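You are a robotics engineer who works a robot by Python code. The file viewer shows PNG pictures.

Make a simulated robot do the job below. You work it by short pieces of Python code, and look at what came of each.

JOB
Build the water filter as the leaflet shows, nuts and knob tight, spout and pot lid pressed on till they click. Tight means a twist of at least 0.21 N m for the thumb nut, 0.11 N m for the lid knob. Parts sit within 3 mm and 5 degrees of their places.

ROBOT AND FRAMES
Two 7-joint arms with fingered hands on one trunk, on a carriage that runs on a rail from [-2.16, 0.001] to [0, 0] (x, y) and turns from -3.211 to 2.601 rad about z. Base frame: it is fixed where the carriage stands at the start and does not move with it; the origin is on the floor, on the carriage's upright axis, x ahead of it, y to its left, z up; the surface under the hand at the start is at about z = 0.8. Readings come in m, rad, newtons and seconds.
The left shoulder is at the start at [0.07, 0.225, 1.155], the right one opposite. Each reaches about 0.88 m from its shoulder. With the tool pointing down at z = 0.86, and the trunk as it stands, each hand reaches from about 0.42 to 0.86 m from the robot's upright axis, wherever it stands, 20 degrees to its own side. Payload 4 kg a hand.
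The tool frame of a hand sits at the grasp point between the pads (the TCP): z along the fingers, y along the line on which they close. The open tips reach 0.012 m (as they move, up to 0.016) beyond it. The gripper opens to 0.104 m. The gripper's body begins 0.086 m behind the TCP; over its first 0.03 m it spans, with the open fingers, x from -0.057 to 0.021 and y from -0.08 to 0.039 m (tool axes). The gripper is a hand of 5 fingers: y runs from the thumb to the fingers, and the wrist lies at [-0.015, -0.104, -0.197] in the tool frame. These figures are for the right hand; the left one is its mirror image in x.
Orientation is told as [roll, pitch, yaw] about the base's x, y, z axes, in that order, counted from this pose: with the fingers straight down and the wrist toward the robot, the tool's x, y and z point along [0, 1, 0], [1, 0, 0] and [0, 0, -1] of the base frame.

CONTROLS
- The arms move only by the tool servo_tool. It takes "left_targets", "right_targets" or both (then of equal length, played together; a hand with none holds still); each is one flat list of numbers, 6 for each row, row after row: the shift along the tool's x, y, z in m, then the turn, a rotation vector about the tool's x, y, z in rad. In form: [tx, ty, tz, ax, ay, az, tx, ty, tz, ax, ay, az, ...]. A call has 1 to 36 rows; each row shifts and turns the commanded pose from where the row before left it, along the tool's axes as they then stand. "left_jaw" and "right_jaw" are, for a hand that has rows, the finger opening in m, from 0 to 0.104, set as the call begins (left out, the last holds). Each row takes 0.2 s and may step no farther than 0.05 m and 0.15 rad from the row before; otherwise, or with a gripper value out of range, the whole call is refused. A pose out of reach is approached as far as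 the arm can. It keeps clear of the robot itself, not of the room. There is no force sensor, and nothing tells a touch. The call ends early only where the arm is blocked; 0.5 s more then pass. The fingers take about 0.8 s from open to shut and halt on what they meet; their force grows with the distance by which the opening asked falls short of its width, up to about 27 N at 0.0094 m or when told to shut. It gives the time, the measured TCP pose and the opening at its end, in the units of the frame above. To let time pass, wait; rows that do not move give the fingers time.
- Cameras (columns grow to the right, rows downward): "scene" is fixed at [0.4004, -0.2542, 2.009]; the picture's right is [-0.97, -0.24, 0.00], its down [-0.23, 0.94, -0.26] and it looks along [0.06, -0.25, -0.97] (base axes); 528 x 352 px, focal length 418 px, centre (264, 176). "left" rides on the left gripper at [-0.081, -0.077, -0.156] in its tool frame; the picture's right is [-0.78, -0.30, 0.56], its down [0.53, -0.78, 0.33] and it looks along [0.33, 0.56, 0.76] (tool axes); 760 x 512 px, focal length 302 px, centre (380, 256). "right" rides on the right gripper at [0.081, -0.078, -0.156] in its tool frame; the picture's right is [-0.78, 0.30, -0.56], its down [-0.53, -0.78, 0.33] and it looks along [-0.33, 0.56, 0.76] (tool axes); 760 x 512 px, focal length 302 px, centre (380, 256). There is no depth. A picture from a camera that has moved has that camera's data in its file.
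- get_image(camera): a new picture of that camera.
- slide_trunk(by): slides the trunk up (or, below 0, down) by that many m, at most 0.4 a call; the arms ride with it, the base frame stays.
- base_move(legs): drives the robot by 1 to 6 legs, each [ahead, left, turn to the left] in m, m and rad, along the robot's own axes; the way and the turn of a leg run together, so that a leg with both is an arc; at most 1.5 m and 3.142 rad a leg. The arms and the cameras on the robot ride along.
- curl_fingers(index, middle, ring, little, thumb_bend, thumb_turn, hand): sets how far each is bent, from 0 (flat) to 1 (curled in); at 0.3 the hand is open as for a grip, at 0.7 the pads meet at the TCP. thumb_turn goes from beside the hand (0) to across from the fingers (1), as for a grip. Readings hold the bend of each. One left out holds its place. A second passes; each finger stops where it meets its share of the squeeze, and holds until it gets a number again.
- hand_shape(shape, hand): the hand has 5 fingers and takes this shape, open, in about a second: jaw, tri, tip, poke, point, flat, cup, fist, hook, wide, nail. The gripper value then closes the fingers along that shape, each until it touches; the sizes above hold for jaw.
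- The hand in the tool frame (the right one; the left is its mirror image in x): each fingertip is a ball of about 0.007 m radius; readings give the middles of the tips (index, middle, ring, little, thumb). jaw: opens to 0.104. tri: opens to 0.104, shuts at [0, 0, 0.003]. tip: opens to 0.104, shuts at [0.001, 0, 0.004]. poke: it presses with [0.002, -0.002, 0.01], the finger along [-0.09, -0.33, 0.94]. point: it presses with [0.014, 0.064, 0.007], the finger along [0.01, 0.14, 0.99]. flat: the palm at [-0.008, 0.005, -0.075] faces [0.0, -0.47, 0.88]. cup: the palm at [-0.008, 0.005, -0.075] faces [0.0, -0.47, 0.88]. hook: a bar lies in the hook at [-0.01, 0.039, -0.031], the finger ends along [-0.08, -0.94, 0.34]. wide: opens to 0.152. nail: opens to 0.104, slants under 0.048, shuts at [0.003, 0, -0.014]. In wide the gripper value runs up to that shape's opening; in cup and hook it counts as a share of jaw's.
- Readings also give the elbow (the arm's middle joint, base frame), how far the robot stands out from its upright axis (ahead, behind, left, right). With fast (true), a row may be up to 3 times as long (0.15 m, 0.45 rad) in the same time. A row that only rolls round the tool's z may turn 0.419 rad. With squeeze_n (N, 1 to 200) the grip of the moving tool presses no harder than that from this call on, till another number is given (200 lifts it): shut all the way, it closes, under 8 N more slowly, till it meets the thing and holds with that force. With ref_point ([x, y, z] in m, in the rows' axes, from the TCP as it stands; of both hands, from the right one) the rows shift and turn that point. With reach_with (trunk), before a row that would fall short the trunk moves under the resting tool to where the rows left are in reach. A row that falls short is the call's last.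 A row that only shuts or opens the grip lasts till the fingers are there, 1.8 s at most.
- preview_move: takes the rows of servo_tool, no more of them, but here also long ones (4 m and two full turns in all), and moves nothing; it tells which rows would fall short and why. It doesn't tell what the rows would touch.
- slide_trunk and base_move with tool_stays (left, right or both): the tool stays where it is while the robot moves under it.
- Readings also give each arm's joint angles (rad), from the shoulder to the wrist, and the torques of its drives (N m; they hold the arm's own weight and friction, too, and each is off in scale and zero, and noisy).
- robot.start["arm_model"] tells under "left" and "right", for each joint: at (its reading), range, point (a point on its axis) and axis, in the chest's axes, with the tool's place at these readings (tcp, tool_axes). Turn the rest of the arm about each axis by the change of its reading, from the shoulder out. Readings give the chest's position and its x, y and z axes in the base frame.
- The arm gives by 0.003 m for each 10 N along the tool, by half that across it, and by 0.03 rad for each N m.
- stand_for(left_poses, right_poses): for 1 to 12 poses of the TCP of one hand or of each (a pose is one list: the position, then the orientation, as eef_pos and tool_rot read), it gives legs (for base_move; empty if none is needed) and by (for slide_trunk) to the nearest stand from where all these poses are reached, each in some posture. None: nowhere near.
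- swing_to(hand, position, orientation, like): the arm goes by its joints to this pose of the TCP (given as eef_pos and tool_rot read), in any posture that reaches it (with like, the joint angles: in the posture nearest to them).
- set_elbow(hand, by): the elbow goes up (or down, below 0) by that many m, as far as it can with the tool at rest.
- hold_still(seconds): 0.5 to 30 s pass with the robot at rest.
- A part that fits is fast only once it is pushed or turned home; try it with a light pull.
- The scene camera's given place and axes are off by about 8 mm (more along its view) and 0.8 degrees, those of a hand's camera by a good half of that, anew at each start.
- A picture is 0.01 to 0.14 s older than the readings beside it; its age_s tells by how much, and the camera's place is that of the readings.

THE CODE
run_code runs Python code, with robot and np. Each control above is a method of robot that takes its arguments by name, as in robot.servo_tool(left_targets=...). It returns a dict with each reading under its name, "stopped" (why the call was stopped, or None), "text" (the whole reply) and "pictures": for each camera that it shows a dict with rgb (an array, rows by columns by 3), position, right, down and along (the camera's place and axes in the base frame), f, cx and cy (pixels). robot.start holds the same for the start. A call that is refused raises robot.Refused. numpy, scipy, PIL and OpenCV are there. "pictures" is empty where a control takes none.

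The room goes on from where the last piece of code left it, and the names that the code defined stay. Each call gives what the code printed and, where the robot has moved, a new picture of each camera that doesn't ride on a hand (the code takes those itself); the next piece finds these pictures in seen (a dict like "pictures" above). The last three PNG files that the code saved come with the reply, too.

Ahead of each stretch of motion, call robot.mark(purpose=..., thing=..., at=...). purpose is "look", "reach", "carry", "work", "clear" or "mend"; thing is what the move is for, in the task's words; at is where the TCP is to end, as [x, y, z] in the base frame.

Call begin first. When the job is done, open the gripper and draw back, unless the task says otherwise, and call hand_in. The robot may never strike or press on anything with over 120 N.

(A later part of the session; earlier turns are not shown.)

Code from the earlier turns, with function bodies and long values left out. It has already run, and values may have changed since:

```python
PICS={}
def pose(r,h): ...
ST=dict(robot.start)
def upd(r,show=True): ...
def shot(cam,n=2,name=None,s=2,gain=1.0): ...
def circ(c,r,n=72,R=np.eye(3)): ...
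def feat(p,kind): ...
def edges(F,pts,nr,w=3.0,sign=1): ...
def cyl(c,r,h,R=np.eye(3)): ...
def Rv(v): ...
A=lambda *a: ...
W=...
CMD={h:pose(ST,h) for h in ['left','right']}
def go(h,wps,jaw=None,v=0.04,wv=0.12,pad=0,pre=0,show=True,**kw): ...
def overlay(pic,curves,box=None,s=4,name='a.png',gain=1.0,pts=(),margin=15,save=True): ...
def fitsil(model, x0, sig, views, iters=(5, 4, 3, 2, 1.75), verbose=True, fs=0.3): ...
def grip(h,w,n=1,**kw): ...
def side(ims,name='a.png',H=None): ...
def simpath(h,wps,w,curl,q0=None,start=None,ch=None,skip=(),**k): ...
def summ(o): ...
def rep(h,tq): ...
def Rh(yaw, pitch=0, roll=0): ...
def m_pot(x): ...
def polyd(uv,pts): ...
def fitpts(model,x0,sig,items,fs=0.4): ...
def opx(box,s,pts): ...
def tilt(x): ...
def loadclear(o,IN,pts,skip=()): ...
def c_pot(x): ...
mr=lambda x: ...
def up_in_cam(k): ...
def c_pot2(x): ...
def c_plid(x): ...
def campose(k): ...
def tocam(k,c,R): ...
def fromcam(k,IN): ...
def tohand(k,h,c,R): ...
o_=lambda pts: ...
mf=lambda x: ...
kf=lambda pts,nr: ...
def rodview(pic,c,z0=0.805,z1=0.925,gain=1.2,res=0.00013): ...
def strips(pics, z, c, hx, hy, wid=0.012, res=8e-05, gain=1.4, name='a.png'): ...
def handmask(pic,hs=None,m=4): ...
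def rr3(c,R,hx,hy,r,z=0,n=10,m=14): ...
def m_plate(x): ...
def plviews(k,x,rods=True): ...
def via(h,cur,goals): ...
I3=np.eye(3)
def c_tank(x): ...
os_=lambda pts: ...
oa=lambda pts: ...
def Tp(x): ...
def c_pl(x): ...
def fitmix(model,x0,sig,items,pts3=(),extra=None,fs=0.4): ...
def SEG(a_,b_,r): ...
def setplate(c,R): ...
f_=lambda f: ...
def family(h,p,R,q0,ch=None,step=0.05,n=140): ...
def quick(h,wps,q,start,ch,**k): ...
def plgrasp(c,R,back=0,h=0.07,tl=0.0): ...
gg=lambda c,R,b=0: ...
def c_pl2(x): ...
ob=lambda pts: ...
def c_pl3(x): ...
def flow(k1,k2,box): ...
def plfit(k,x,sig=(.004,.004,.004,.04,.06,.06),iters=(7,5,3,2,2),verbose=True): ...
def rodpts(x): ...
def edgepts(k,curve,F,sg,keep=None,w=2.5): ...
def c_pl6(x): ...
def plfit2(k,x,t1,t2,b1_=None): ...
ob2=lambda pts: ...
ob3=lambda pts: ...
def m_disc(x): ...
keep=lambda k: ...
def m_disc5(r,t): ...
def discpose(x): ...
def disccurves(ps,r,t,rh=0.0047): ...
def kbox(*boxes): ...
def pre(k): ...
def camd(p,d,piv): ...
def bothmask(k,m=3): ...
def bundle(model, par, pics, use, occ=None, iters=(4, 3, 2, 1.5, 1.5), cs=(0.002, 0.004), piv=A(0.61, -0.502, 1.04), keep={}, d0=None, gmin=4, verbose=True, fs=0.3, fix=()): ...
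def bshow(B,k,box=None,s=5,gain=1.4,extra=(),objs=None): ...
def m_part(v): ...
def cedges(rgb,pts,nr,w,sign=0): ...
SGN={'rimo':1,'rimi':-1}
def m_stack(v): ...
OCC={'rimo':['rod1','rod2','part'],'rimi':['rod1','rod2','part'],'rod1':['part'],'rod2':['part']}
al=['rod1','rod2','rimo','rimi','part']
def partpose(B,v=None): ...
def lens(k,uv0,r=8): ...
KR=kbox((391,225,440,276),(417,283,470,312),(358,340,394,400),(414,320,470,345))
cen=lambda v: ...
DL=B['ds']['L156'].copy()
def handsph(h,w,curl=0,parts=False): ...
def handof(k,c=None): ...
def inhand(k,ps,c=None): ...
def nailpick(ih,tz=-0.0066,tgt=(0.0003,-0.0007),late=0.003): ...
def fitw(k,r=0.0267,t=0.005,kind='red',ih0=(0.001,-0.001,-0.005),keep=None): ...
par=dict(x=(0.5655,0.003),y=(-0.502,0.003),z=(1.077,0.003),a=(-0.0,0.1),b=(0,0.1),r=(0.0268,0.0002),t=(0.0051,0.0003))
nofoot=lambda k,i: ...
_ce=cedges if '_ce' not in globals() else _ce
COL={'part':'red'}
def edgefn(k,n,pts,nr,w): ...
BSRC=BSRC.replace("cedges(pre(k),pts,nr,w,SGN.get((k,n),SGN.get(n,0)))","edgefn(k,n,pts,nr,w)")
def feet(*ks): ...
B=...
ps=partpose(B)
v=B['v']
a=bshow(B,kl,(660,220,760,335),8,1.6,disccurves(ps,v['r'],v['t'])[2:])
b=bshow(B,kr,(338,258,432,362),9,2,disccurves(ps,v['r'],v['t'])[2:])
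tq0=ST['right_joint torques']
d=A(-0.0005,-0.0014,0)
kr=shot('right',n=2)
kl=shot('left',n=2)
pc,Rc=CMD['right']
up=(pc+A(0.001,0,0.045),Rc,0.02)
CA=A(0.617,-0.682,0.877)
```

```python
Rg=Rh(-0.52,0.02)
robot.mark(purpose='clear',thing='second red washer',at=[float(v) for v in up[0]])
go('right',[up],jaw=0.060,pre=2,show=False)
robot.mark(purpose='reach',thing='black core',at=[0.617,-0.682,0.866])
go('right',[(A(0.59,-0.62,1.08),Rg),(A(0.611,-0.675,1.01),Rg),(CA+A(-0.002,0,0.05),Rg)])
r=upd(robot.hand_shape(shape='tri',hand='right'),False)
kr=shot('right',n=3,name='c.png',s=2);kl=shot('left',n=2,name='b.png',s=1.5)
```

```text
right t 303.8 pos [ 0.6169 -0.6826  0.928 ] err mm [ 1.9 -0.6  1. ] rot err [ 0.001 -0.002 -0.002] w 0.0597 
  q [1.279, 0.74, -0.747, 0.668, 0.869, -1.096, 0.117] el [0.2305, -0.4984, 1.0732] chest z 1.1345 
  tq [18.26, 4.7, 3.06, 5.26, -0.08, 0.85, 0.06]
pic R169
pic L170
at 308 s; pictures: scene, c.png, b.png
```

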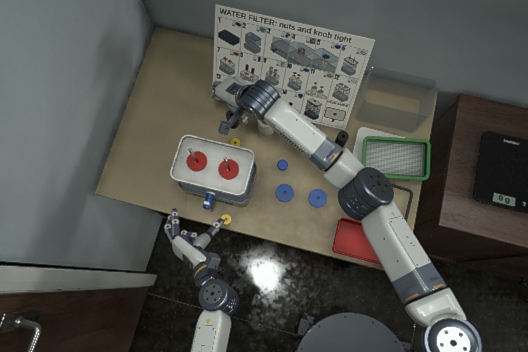

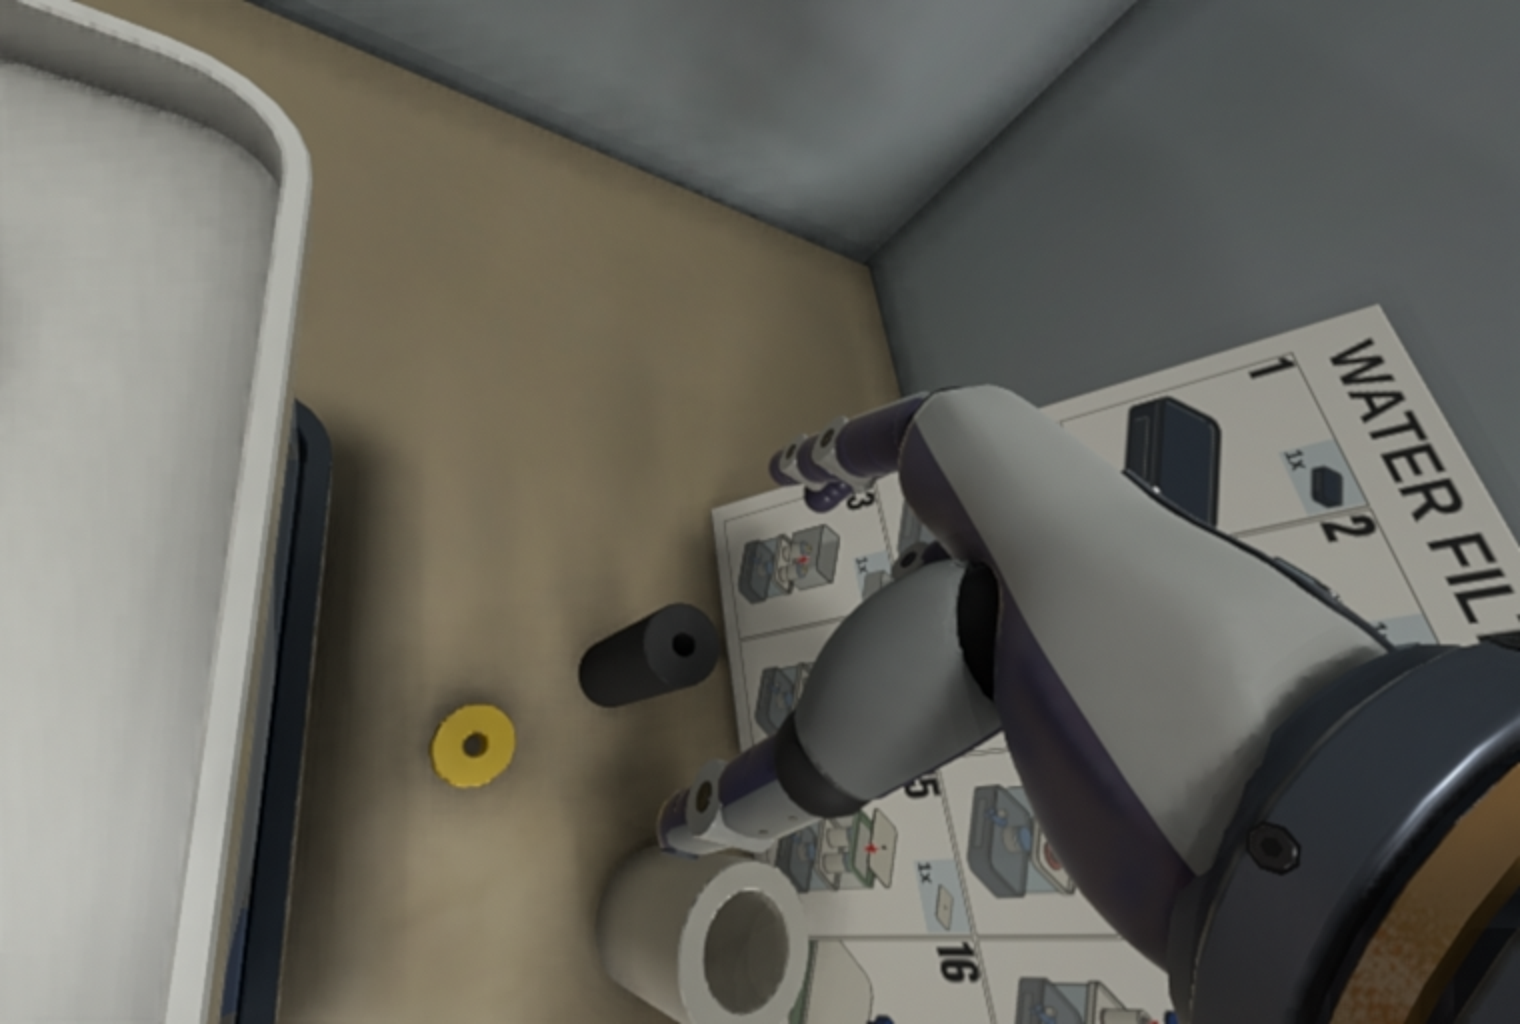

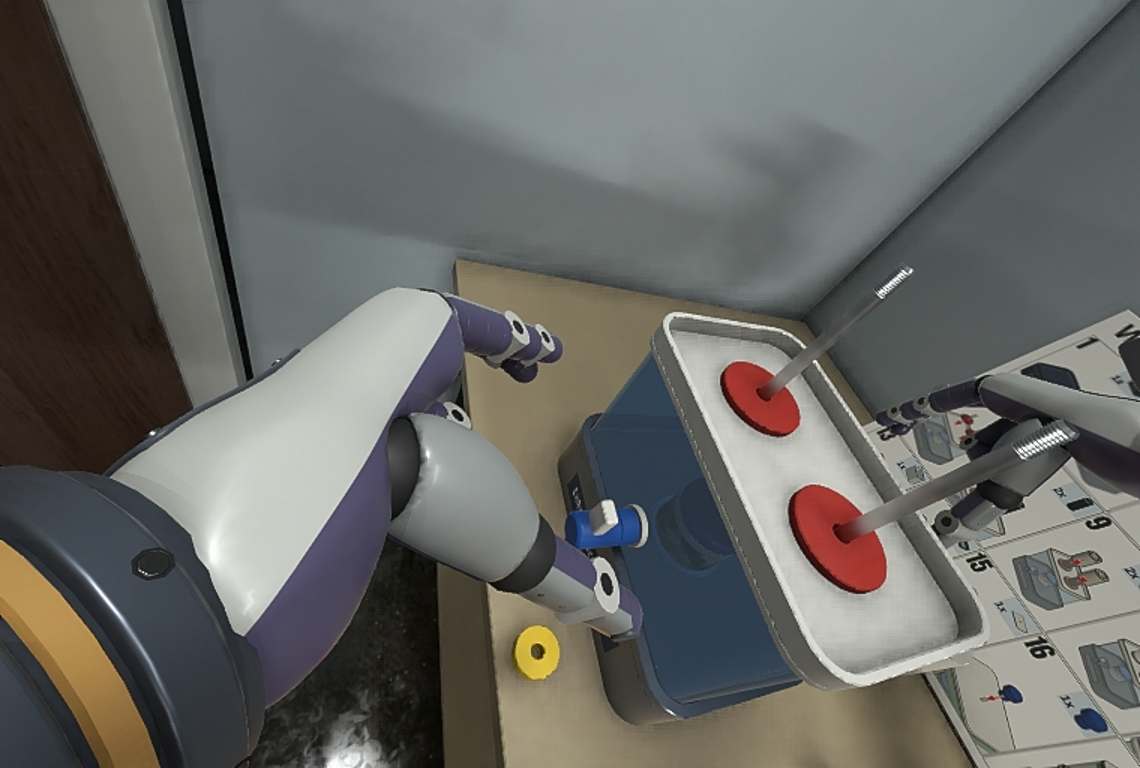

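```python
ZT=0.8015
x=fitsil(m_disc,[0.617,-0.682,ZT,0.0155,0.075],[0.005,0.005,0,0.002,0.005],[(kr,'dark')]);XC=x
print(inhand(kr,(A(x[0],x[1],x[2]+x[4]),I3)))
xn=fitsil(m_disc,[0.593,-0.620,ZT+0.003,0.015,0.011],[0.005,0.005,0,0.002,0.00],[(kr,'yellow')])
def m_slv(v):
    c=A(v['x'],v['y'],v['z0']);return dict(part=cyl(c+A(0,0,v['t']/2),v['r'],v['t']),top=circ(c+A(0,0,v['t']),v['r']),hole=circ(c+A(0,0,v['t']),v['ri']))
COL={};SGN.update(top=1,hole=-1)
Bs=bundle(m_slv,dict(x=(0.516,0.004),y=(-0.695,0.004),z0=(ZT,0),t=(0.075,0.004),r=(0.026,0.001),ri=(0.017,0.001)),[kr],{kr:['part','top','hole']},iters=(7,5,3,2,1.5),fix=[kr])
a=overlay(kr,[circ(A(x[0],x[1],x[2]+x[4]),x[3]),circ(A(x[0],x[1],x[2]),x[3]),circ(A(x[0],x[1],x[2]+x[4]),0.0045)],gain=3,save=False)
side([a,bshow(Bs,kr,objs=['part'])],'a.png',800)
```

```text
fit [ 0.6192 -0.6816  0.8015  0.0158  0.0731] 
 sd [0.0001 0.0001 0.     0.0001 0.0005] n/med [(162, 0.06)]
(array([0.0015, 0.0001, 0.0522]), array([[ 0.4967,  0.8679,  0.0021],
       [ 0.8677, -0.4966,  0.023 ],
       [ 0.021 , -0.0096, -0.9997]]))
fit [ 0.5951 -0.6208  0.8045  0.0149  0.011 ] 
 sd [0.0001 0.0001 0.     0.0001 0.    ] n/med [(135, 0.34)]
x=0.5169±0.0002  y=-0.6935±0.0004  t=0.0746±0.0006  r=0.0256±0.0001  ri=0.0169±0.0001
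{'R169': [-0.0, -0.0, 0.0, 0.0, 0.0, -0.0]} [('R169', 'part', 118, 0.22), ('R169', 'top', 110, 0.27), ('R169', 'hole', 110, 0.16)]
at 308 s; pictures: a.png
```

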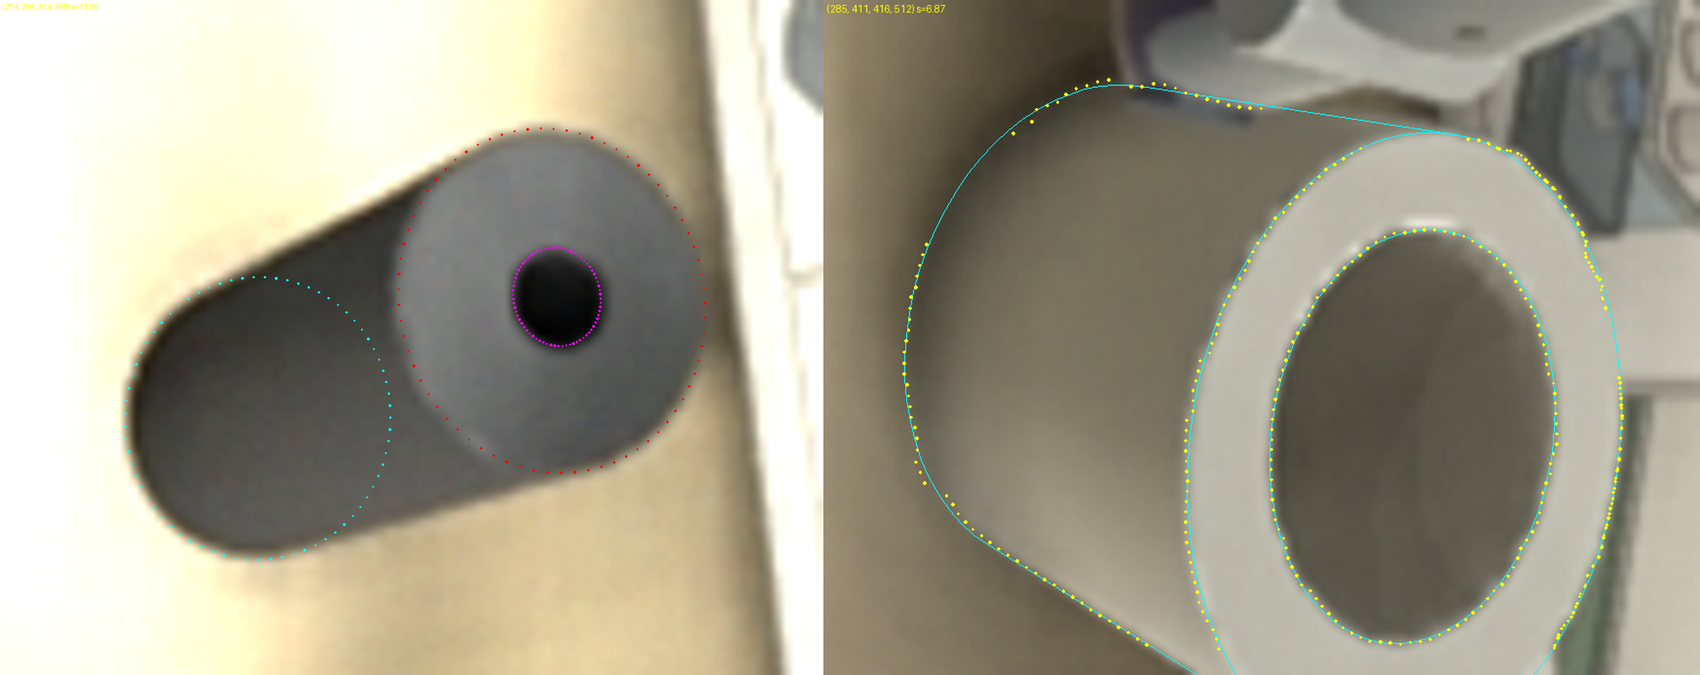

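```python
pc,Rc=CMD['right'];tq0=ST['right_joint torques']
g=pc+Rc@A(0.0015,0.0006,0.0522)-A(0,0,0.012)
go('right',[(g+A(0,0,0.03),Rc,0.02),(g,Rc,0.015)],jaw=0.05,show=False)
grip('right',0.0,squeeze_n=10)
k1=shot('right',n=2)
def fitc(k,r,t,top=(0,0,-0.012),kind='dark',keep=None,verbose=False):
    p,R=handof(k);c0=p+R@A(*top)-A(0,0,t/2)
    x=fitsil(m_disc5(r,t),[*c0,0,0],[0.003,0.003,0.004,0.1,0.1],[(k,kind,0,keep or handmask(k))],verbose=verbose)
    ih=inhand(k,discpose(x));print(k,x.round(4),'top in hand',ih[0]+ih[1][:,2]*t/2,ih[1][:,2].round(3));return x
x=fitc(k1,0.0158,0.0735)
overlay(k1,disccurves(discpose(x),0.0158,0.0735,0.0045),box=(290,240,450,380),s=6,gain=2.5,name='a.png')
```

```text
right t 312.9 pos [ 0.6174 -0.6826  0.862 ] err mm [ 0.2 -1.1 -0.8] rot err [ 0.001 -0.002 -0.002] w 0.0238 
  q [1.196, 0.709, -0.766, 0.593, 0.899, -0.956, 0.099] el [0.233, -0.4885, 1.0532] chest z 1.1371 
  tq [18.12, 5.13, 2.62, 4.95, 0.0, 0.97, 0.01]
  tips [[0.0089, 0.0187, 0.004], [-0.009, 0.0184, 0.0042], [-0.0244, -0.007, -0.0567], [-0.0361, -0.0081, -0.0641], [0.0002, -0.0218, 0.0032]] [0.61, 0.61, 0.96, 0.97, 0.6, 1.0]
pic R171
R171 [ 0.6169 -0.6806  0.8376 -0.0072 -0.0207] top in hand [ 0.0006 -0.0021 -0.0127] [-0.001  0.001 -1.   ]
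at 313 s; pictures: scene, a.png
```

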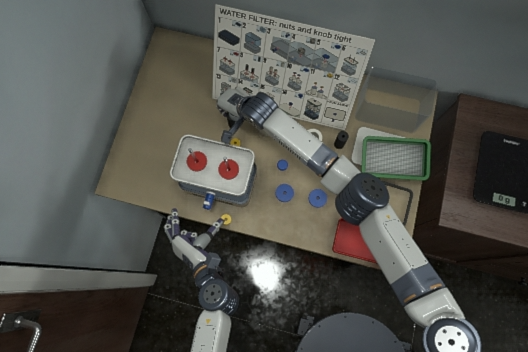

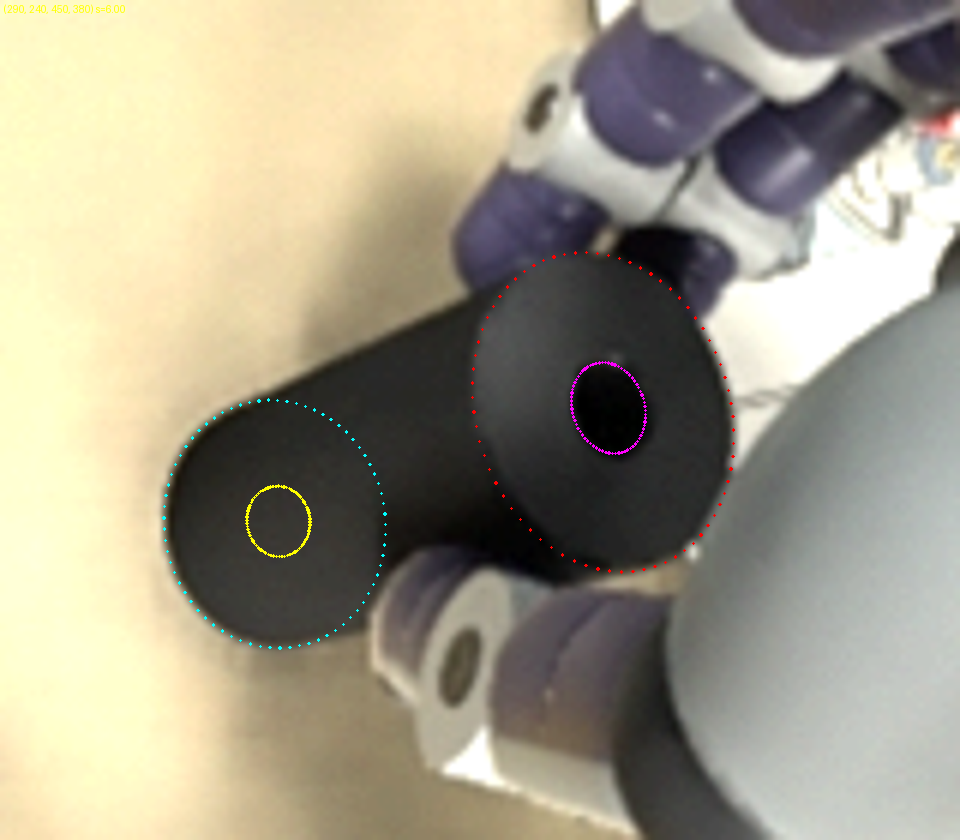

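```python
robot.mark(purpose='carry',thing='black core',at=[0.652,-0.502,1.03])
pc,Rc=CMD['right'];Rg=Rh(-0.55,0.005)
w1=[(pc+A(0,0,0.02),Rc,0.01),(A(0.620,-0.672,0.96),Rc,0.03)]
w2=[(A(0.632,-0.635,1.06),Rg),(A(0.645,-0.56,1.135),Rg),(A(0.650,-0.515,1.145),Rg,0.025),(A(0.652,-0.501,1.137),Rg,0.01)]
CPTS=cyl(A(0,0,0.0245),0.016,0.074)
o=simpath('right',w1+w2,0.03,2,skip=('coreA',));summ(o);print(loadclear(o,(A(0,-0.002,0),I3),CPTS,skip=('table','coreA')))
go('right',w1,show=False);k1=shot('right',n=2);x=fitc(k1,0.0158,0.0735);print(ST['right_gripper_width'])
if abs(x[2]-(pose(ST,'right')[0][2]-0.024))<0.005:
    go('right',w2,pad=1)
    kr=shot('right',n=3,name='c.png',s=1.5);kl=shot('left',n=3,name='b.png',s=1.5);x=fitc(kr,0.0158,0.0735)
```

```text
n 15 min clear (33, 'cam', 'plate') maxerr 0.0 max dq 0.07 q4max 0.95 end q [ 1.61  0.56 -0.85  0.95  0.75 -1.61  0.49] el [ 0.28 -0.46  1.16] min el z 1.054
(12, 'rod2', 13)
pic R172
R172 [ 0.6221 -0.6709  0.9356  0.0014 -0.0332] top in hand [ 0.0002 -0.0019 -0.0124] [-0.014 -0.006 -1.   ]
0.0236
right t 317.4 pos [ 0.6533 -0.5007  1.1357] err mm [ 1.3  0.3 -1.3] rot err [ 0.002 -0.005 -0.003] w 0.0237 
  q [1.611, 0.557, -0.862, 0.932, 0.757, -1.595, 0.494] el [0.2824, -0.4558, 1.1647] chest z 1.1376 
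  tq [20.37, 0.19, 3.49, 3.75, -0.37, 0.78, 0.08]
pic R173
pic L174
R173 [ 0.653  -0.5006  1.1112  0.0085  0.015 ] top in hand [ 0.0003 -0.0003 -0.011 ] [ 0.002  0.023 -1.   ]
at 317 s; pictures: scene, c.png, b.png
```

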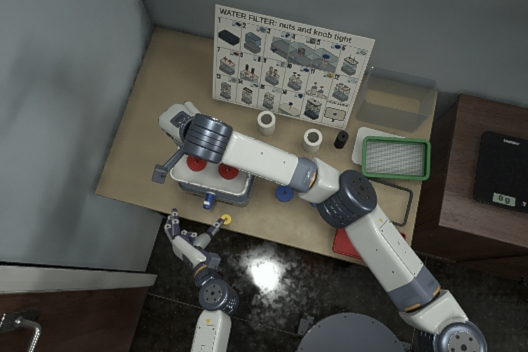

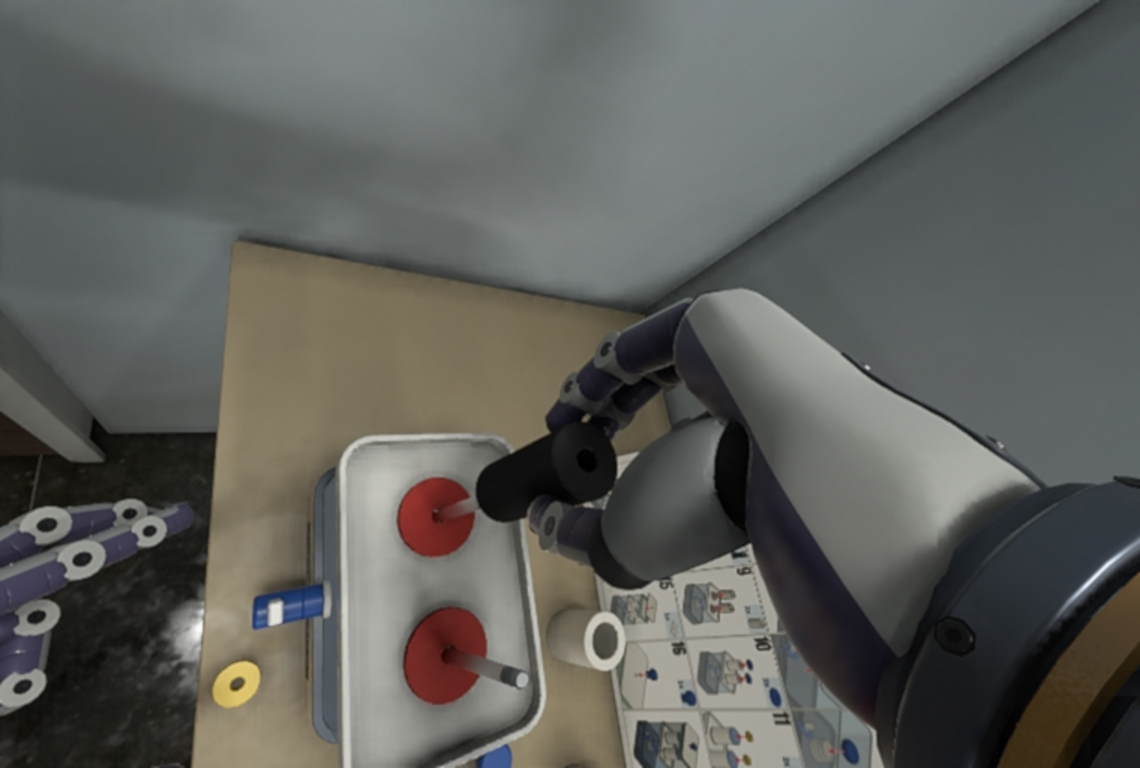

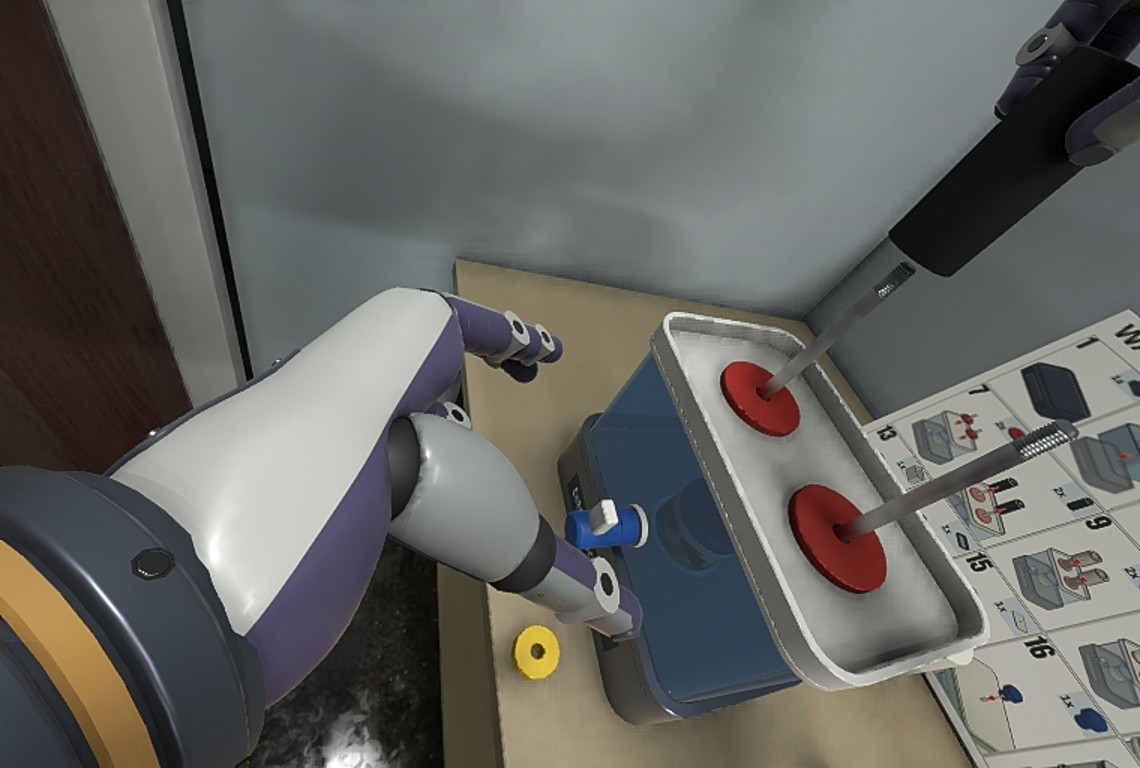

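```python
def m_bot(v):
    # x,y,z: middle of the part's lower face
    o=m_stack(v);R=Rv(A(v['a'],v['b'],0));c=A(v['x'],v['y'],v['z']);o['part']=cyl(c+R[:,2]*v['t']/2,v['r'],v['t'],R)
    if 'ri' in v:o['hole']=circ(c+R[:,2]*v['t'],v['ri'],R=R)
    return o
COL={'part':'dark'}
par=dict(x=(0.6525,0.003),y=(-0.501,0.003),z=(1.0745,0.003),a=(0,0.04),b=(0,0.04),r=(0.0158,0.0003),t=(0.0735,0.001),ri=(0.0045,0.0003))
KRC=kbox((360,250,440,292),(350,328,440,400),(402,315,440,400))
B=bundle(m_bot,par,[kl,kr],{kl:al,kr:al+['hole']},OCC,iters=(6,4,3,1.5,1.25),keep={(kr,'part'):KRC,(kl,'part'):kbox((660,0,722,82),(705,50,760,115)),**feet(kl,kr)},nomask=[(kr,'part'),(kr,'hole'),(kl,'part')],d0={kl:DL})
a=bshow(B,kl,(560,20,760,220),5,2);b=bshow(B,kr,(220,270,430,512),4,2)
side([a,b],'a.png',900)
```

```text
x=0.6533±0.0001  y=-0.5016±0.0002  z=1.0739±0.0001  a=-0.0137±0.0039  b=0.0029±0.0027  r=0.0160±0.0000  t=0.0746±0.0001  ri=0.0045±0.0002
{'L174': [0.6, 0.3, -0.6, 2.5, -0.3, -4.0], 'R173': [0.8, -1.1, -0.9, -1.4, -1.0, -1.6]} [('L174', 'rod1', 182, 0.09), ('L174', 'rod2', 162, 0.26), ('L174', 'rimo', 181, 0.14), ('L174', 'rimi', 184, 0.28), ('L174', 'part', 120, 0.07), ('R173', 'rod1', 63, 0.23), ('R173', 'rod2', 19, 0.3), ('R173', 'rimo', 149, 0.16), ('R173', 'rimi', 158, 0.21), ('R173', 'part', 86, 0.13), ('R173', 'hole', 26, 0.33)]
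at 317 s; pictures: a.png
```

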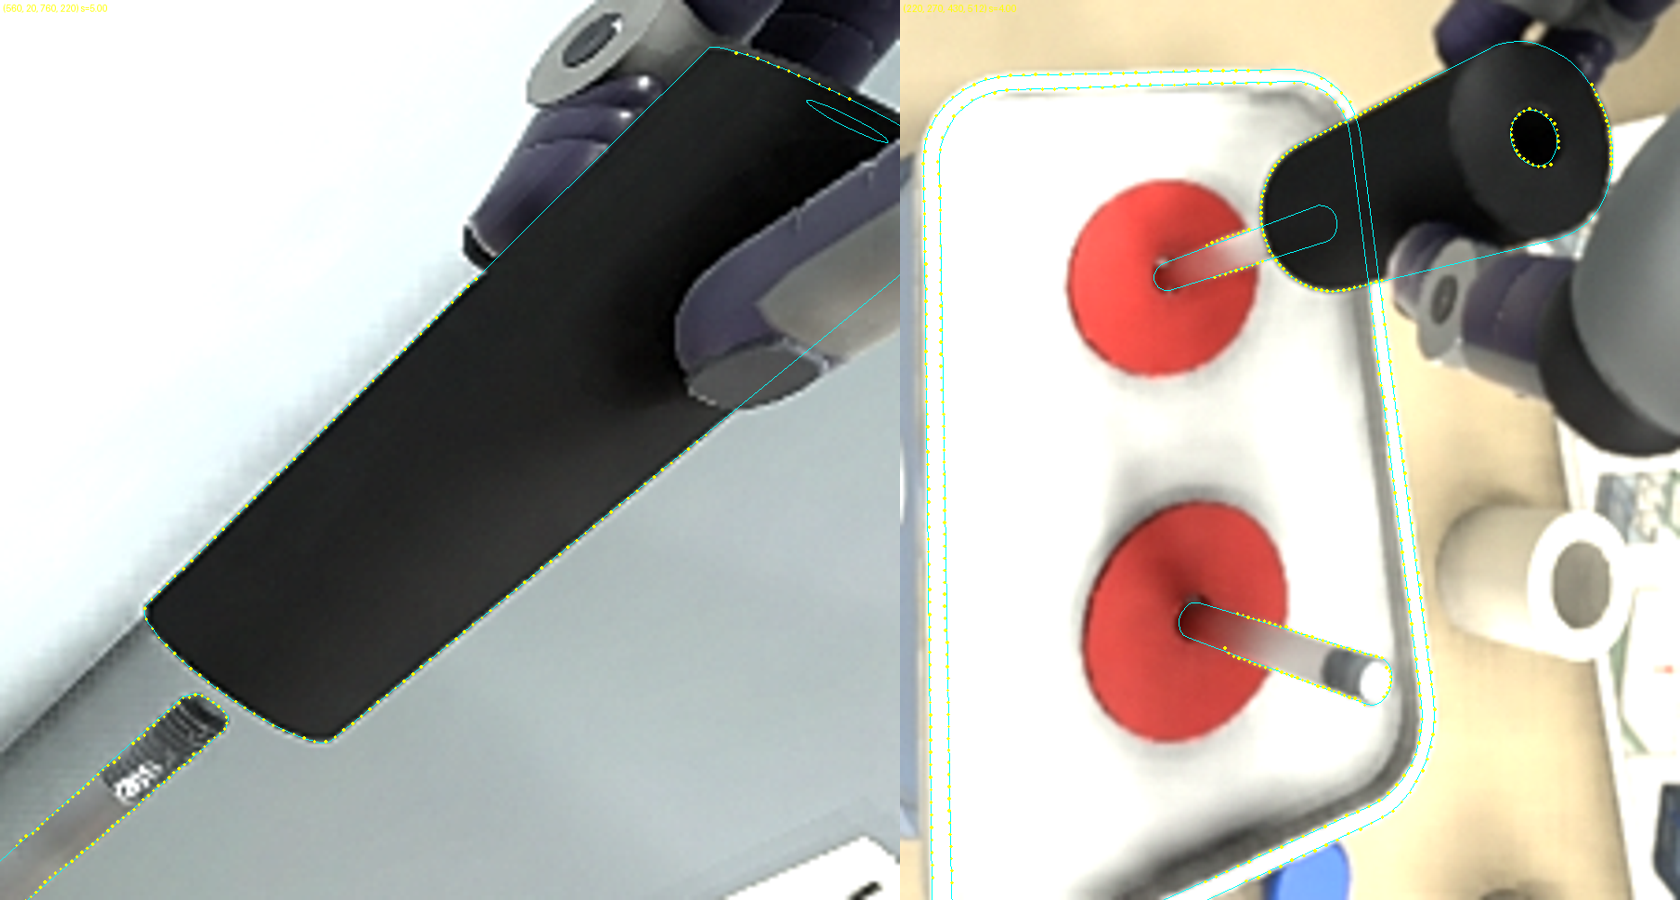

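```python
cur=partpose(B);tq0=ST['right_joint torques'];R2=A(0.652,-0.502,0);R1=A(0.5654,-0.502,0)
wps=via('right',cur,[(R2+A(0,0,1.072),I3,0.003),(R2+A(0,0,1.057),I3,0.004),(R2+A(0,0,0.9665),I3,0.012)])
go('right',wps[:2],pad=1,show=False);rep('right',tq0)
kr=shot('right',n=2);kl=shot('left',n=2)
par.update(x=(0.652,0.002),y=(-0.502,0.002),z=(1.057,0.003),r=(0.016,0.0001),t=(0.0745,0.0003))
B=bundle(m_bot,par,[kl,kr],{kl:al,kr:al+['hole']},OCC,iters=(6,4,3,1.5,1.25),keep={(kr,'part'):KRC,(kl,'part'):kbox((640,0,700,105),(680,70,760,135)),**feet(kl,kr)},nomask=[(kr,'part'),(kr,'hole'),(kl,'part')],d0={kl:DL})
a=bshow(B,kl,(550,40,750,240),5,2);b=bshow(B,kr,(220,270,430,512),4,2)
side([a,b],'a.png',900)
```

```text
pos [ 0.652  -0.5022  1.12  ] err [ 1.5  0.1 -0.1] rot [-0.001  0.003 -0.004] F [0.5 0.8 0.7] w 0.0237
pic R175
pic L176
x=0.6523±0.0001  y=-0.5016±0.0002  z=1.0573±0.0002  a=0.0033±0.0066  b=0.0072±0.0037  r=0.0160±0.0000  t=0.0742±0.0005  ri=0.0045±0.0002
{'L176': [0.6, 0.2, -0.6, 2.1, -0.3, -3.7], 'R175': [1.1, -0.7, 0.2, -0.6, -0.6, -2.6]} [('L176', 'rod1', 184, 0.1), ('L176', 'rod2', 120, 0.29), ('L176', 'rimo', 180, 0.15), ('L176', 'rimi', 181, 0.26), ('L176', 'part', 115, 0.08), ('R175', 'rod1', 69, 0.22), ('R175', 'rod2', 10, 0.36), ('R175', 'rimo', 133, 0.17), ('R175', 'rimi', 145, 0.17), ('R175', 'part', 86, 0.14), ('R175', 'hole', 27, 0.27)]
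at 319 s; pictures: scene, a.png
```

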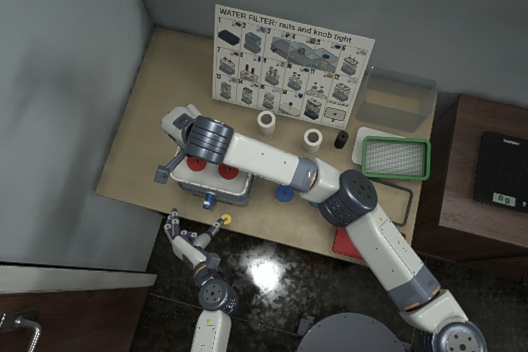

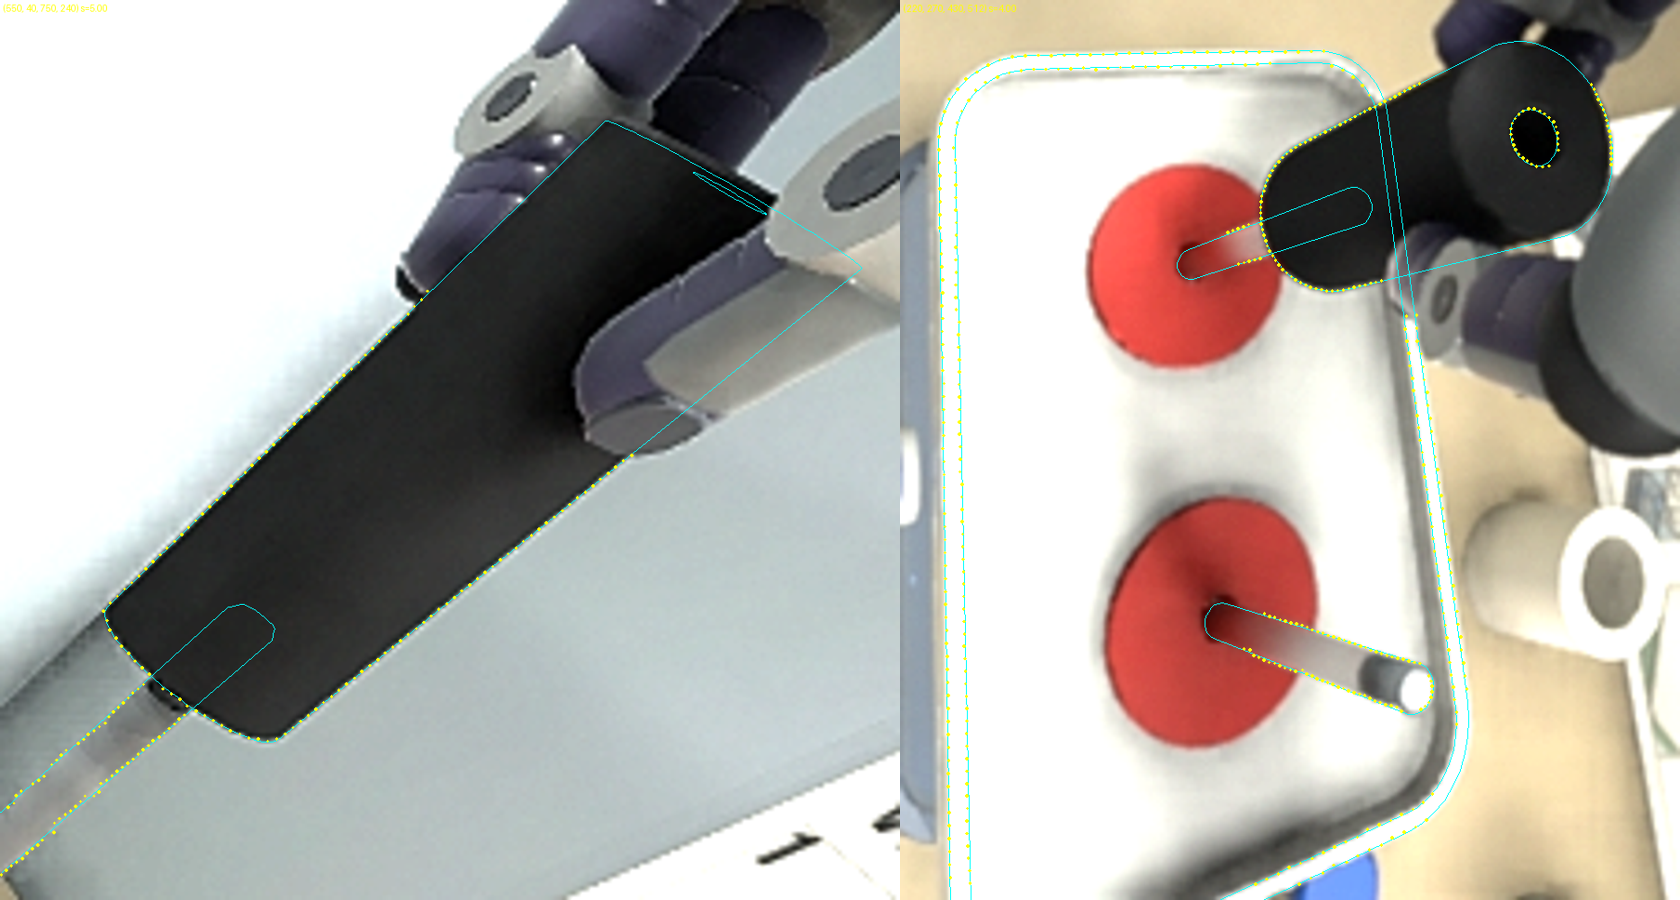

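```python
cur=partpose(B)
wps=via('right',cur,[(R2+A(0,0,0.98),I3,0.013),(R2+A(0,0,0.9672),I3,0.006)])
go('right',wps,pad=1,show=False);rep('right',tq0)
kl=shot('left',n=2)
par.update(z=(0.9675,0.003))
B=bundle(m_bot,par,[kl],{kl:al},OCC,iters=(6,4,3,1.5,1.25),keep=feet(kl),d0={kl:DL})
bshow(B,kl,(460,120,680,320),4.5,2).save('a.png')
del W['coreA']
def CYLW(c,r,z0,z1):
    c=np.array(c[:2],float)
    def f(X):
        a=np.linalg.norm(X[:,:2]-c,axis=1)-r;b=np.maximum(z0-X[:,2],X[:,2]-z1);return np.where((a>0)&(b>0),np.hypot(a,b),np.maximum(a,b))
    return f
W['core2']=CYLW(R2,0.016,0.9675,1.042)
pc,Rc=CMD['right'];up=(pc+A(0,0,0.062),Rc,0.025);CB=A(0.2886,-0.6975,0.876)
for yaw in(-0.55,-0.8):
    Rg=Rh(yaw,0.015)
    wps=[up,(A(0.60,-0.55,1.10),Rh(-0.55,0.01)),(A(0.42,-0.64,1.05),Rg),(A(0.31,-0.69,0.98),Rg),(CB+A(0,0,0.04),Rg),(CB+A(0,0,-0.012),Rg)]
    o=simpath('right',wps,0.05,2,skip=('coreB',));summ(o);print([t[5] for t in o])
```

```text
pos [ 0.6514 -0.5031  1.0314] err [ 1.6 -0.6  1.3] rot [ 0.002 -0.001 -0.001] F [4.9 1.1 3.3] w 0.0243
pic L177
x=0.6521±0.0009  y=-0.5026±0.0016  z=0.9689±0.0011  a=-0.0267±0.0297  b=-0.0172±0.0187  r=0.0160±0.0001  t=0.0745±0.0005  ri=0.0045±0.0006
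{'L177': [0.2, 0.6, -0.6, 1.7, 0.2, -3.6]} [('L177', 'rod1', 182, 0.1), ('L177', 'rod2', 49, 0.17), ('L177', 'rimo', 168, 0.15), ('L177', 'rimi', 167, 0.29), ('L177', 'part', 120, 0.06)]
n 19 min clear (9, 'index', 'core2') maxerr 0.0 max dq 0.17 q4max 1.76 end q [ 0.72  1.85 -1.18  1.74  1.39 -0.49  0.5 ] el [-0.08 -0.55  1.2 ] min el z 1.098
[(9, 'index', 'core2'), (20, 'index', 'rod2'), (27, 'index', 'rod2'), (31, 'thumb', 'rod1'), (33, 'thumb', 'rod1'), (45, 'thumb', 'rod1'), (71, 'thumb', 'rod1'), (95, 'index', 'rod1'), (98, 'index', 'plate'), (107, 'index', 'plate'), (125, 'index', 'plate'), (141, 'index', 'plate'), (128, 'index', 'slvB'), (111, 'index', 'slvB'), (94, 'index', 'slvB'), (66, 'index', 'slvB'), (44, 'index', 'slvB'), (30, 'index', 'slvB'), (25, 'index', 'slvB')]
n 19 min clear (9, 'index', 'core2') maxerr 0.0 max dq 0.16 q4max 1.83 end q [ 0.75  1.83 -1.18  1.8   1.07 -0.65  1.  ] el [-0.08 -0.55  1.19] min el z 1.1
[(9, 'index', 'core2'), (20, 'index', 'rod2'), (27, 'index', 'rod2'), (31, 'thumb', 'rod1'), (33, 'thumb', 'rod1'), (44, 'thumb', 'rod1'), (68, 'thumb', 'rod1'), (95, 'thumb', 'plate'), (101, 'index', 'plate'), (112, 'index', 'plate'), (132, 'index', 'plate'), (146, 'middle', 'slvB'), (128, 'index', 'slvB'), (111, 'index', 'slvB'), (96, 'index', 'slvB'), (68, 'index', 'slvB'), (49, 'index', 'slvB'), (37, 'index', 'slvB'), (32, 'middle', 'leaflet')]
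at 321 s; pictures: scene, a.png
```

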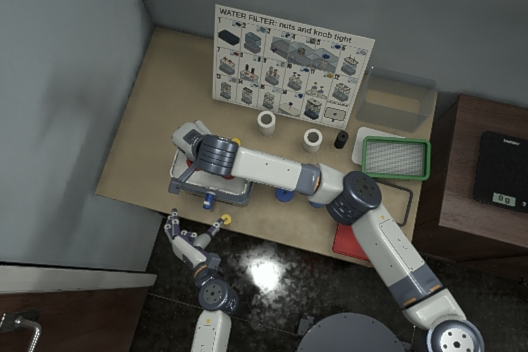

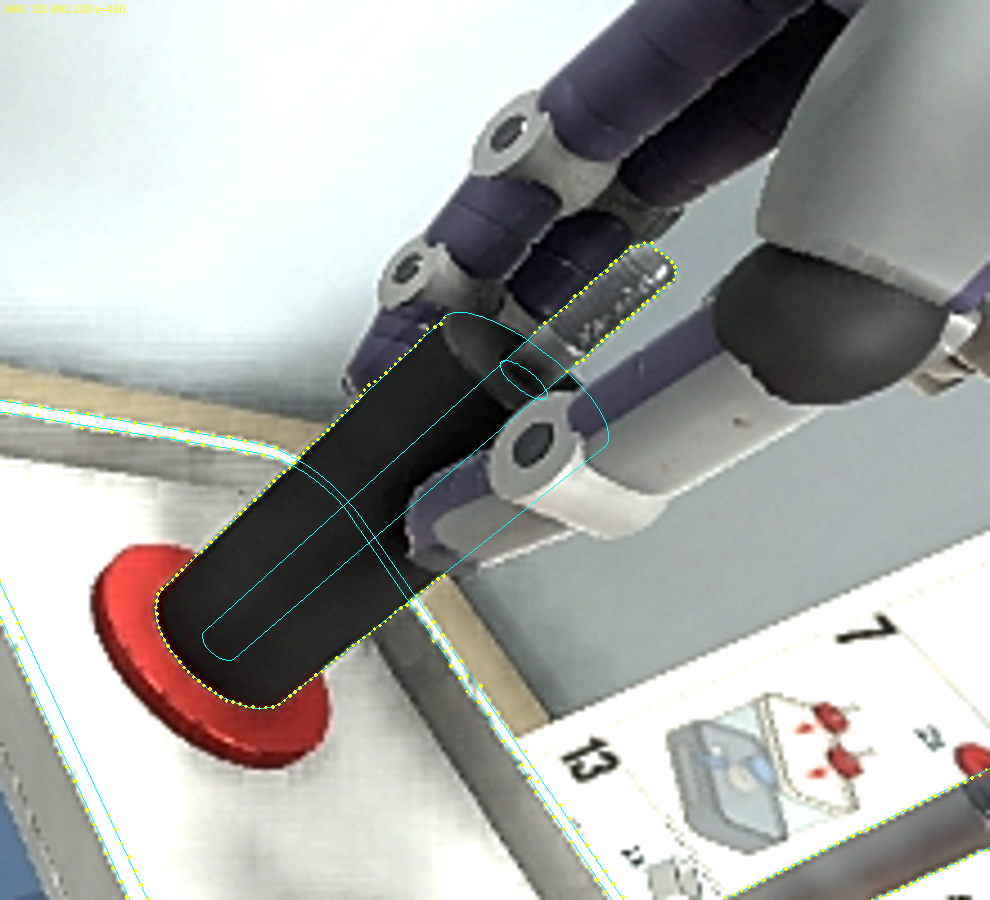

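```python
Rg=Rh(-0.65,0.012)
robot.mark(purpose='clear',thing='black core',at=[float(v) for v in up[0]])
go('right',[up],jaw=0.05,pre=2,show=False)
robot.mark(purpose='reach',thing='second black core',at=[0.289,-0.6975,0.864])
go('right',[(A(0.60,-0.55,1.10),Rh(-0.57,0.01)),(A(0.42,-0.64,1.05),Rg),(A(0.31,-0.69,0.98),Rg),(CB+A(0,0,0.04),Rg,0.03)],pad=1)
kr=shot('right',n=3,name='c.png',s=2);kl=shot('left',n=2,name='b.png',s=1.2)
x=fitsil(m_disc,[CB[0],CB[1],ZT,0.0159,0.074],[0.005,0.005,0.003,0.0002,0.0005],[(kr,'dark',0,handmask(kr))]);XC=x
ih=inhand(kr,(A(x[0],x[1],x[2]+x[4]),I3));print(ih[0])
overlay(kr,[circ(A(x[0],x[1],x[2]+x[4]),x[3]),circ(A(x[0],x[1],x[2]),x[3]),circ(A(x[0],x[1],x[2]+x[4]),0.0045)],gain=2,name='a.png')
```

```text
right t 327.4 pos [ 0.2904 -0.6974  0.9165] err mm [1.8 0.1 0.5] rot err [-0.002  0.001 -0.002] w 0.0502 
  q [0.836, 1.883, -1.112, 1.787, 1.354, -0.7, 0.606] el [-0.0927, -0.5437, 1.2006] chest z 1.135 
  tq [3.97, 11.16, 6.96, -1.14, -0.32, 0.7, 0.07]
pic R178
pic L179
fit [ 0.2909 -0.6995  0.7997  0.016   0.0737] 
 sd [0.0002 0.0016 0.0036 0.0002 0.001 ] n/med [(195, 0.07)]
[-0.0019  0.0013  0.0436]
at 327 s; pictures: scene, c.png, b.png, a.png
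```

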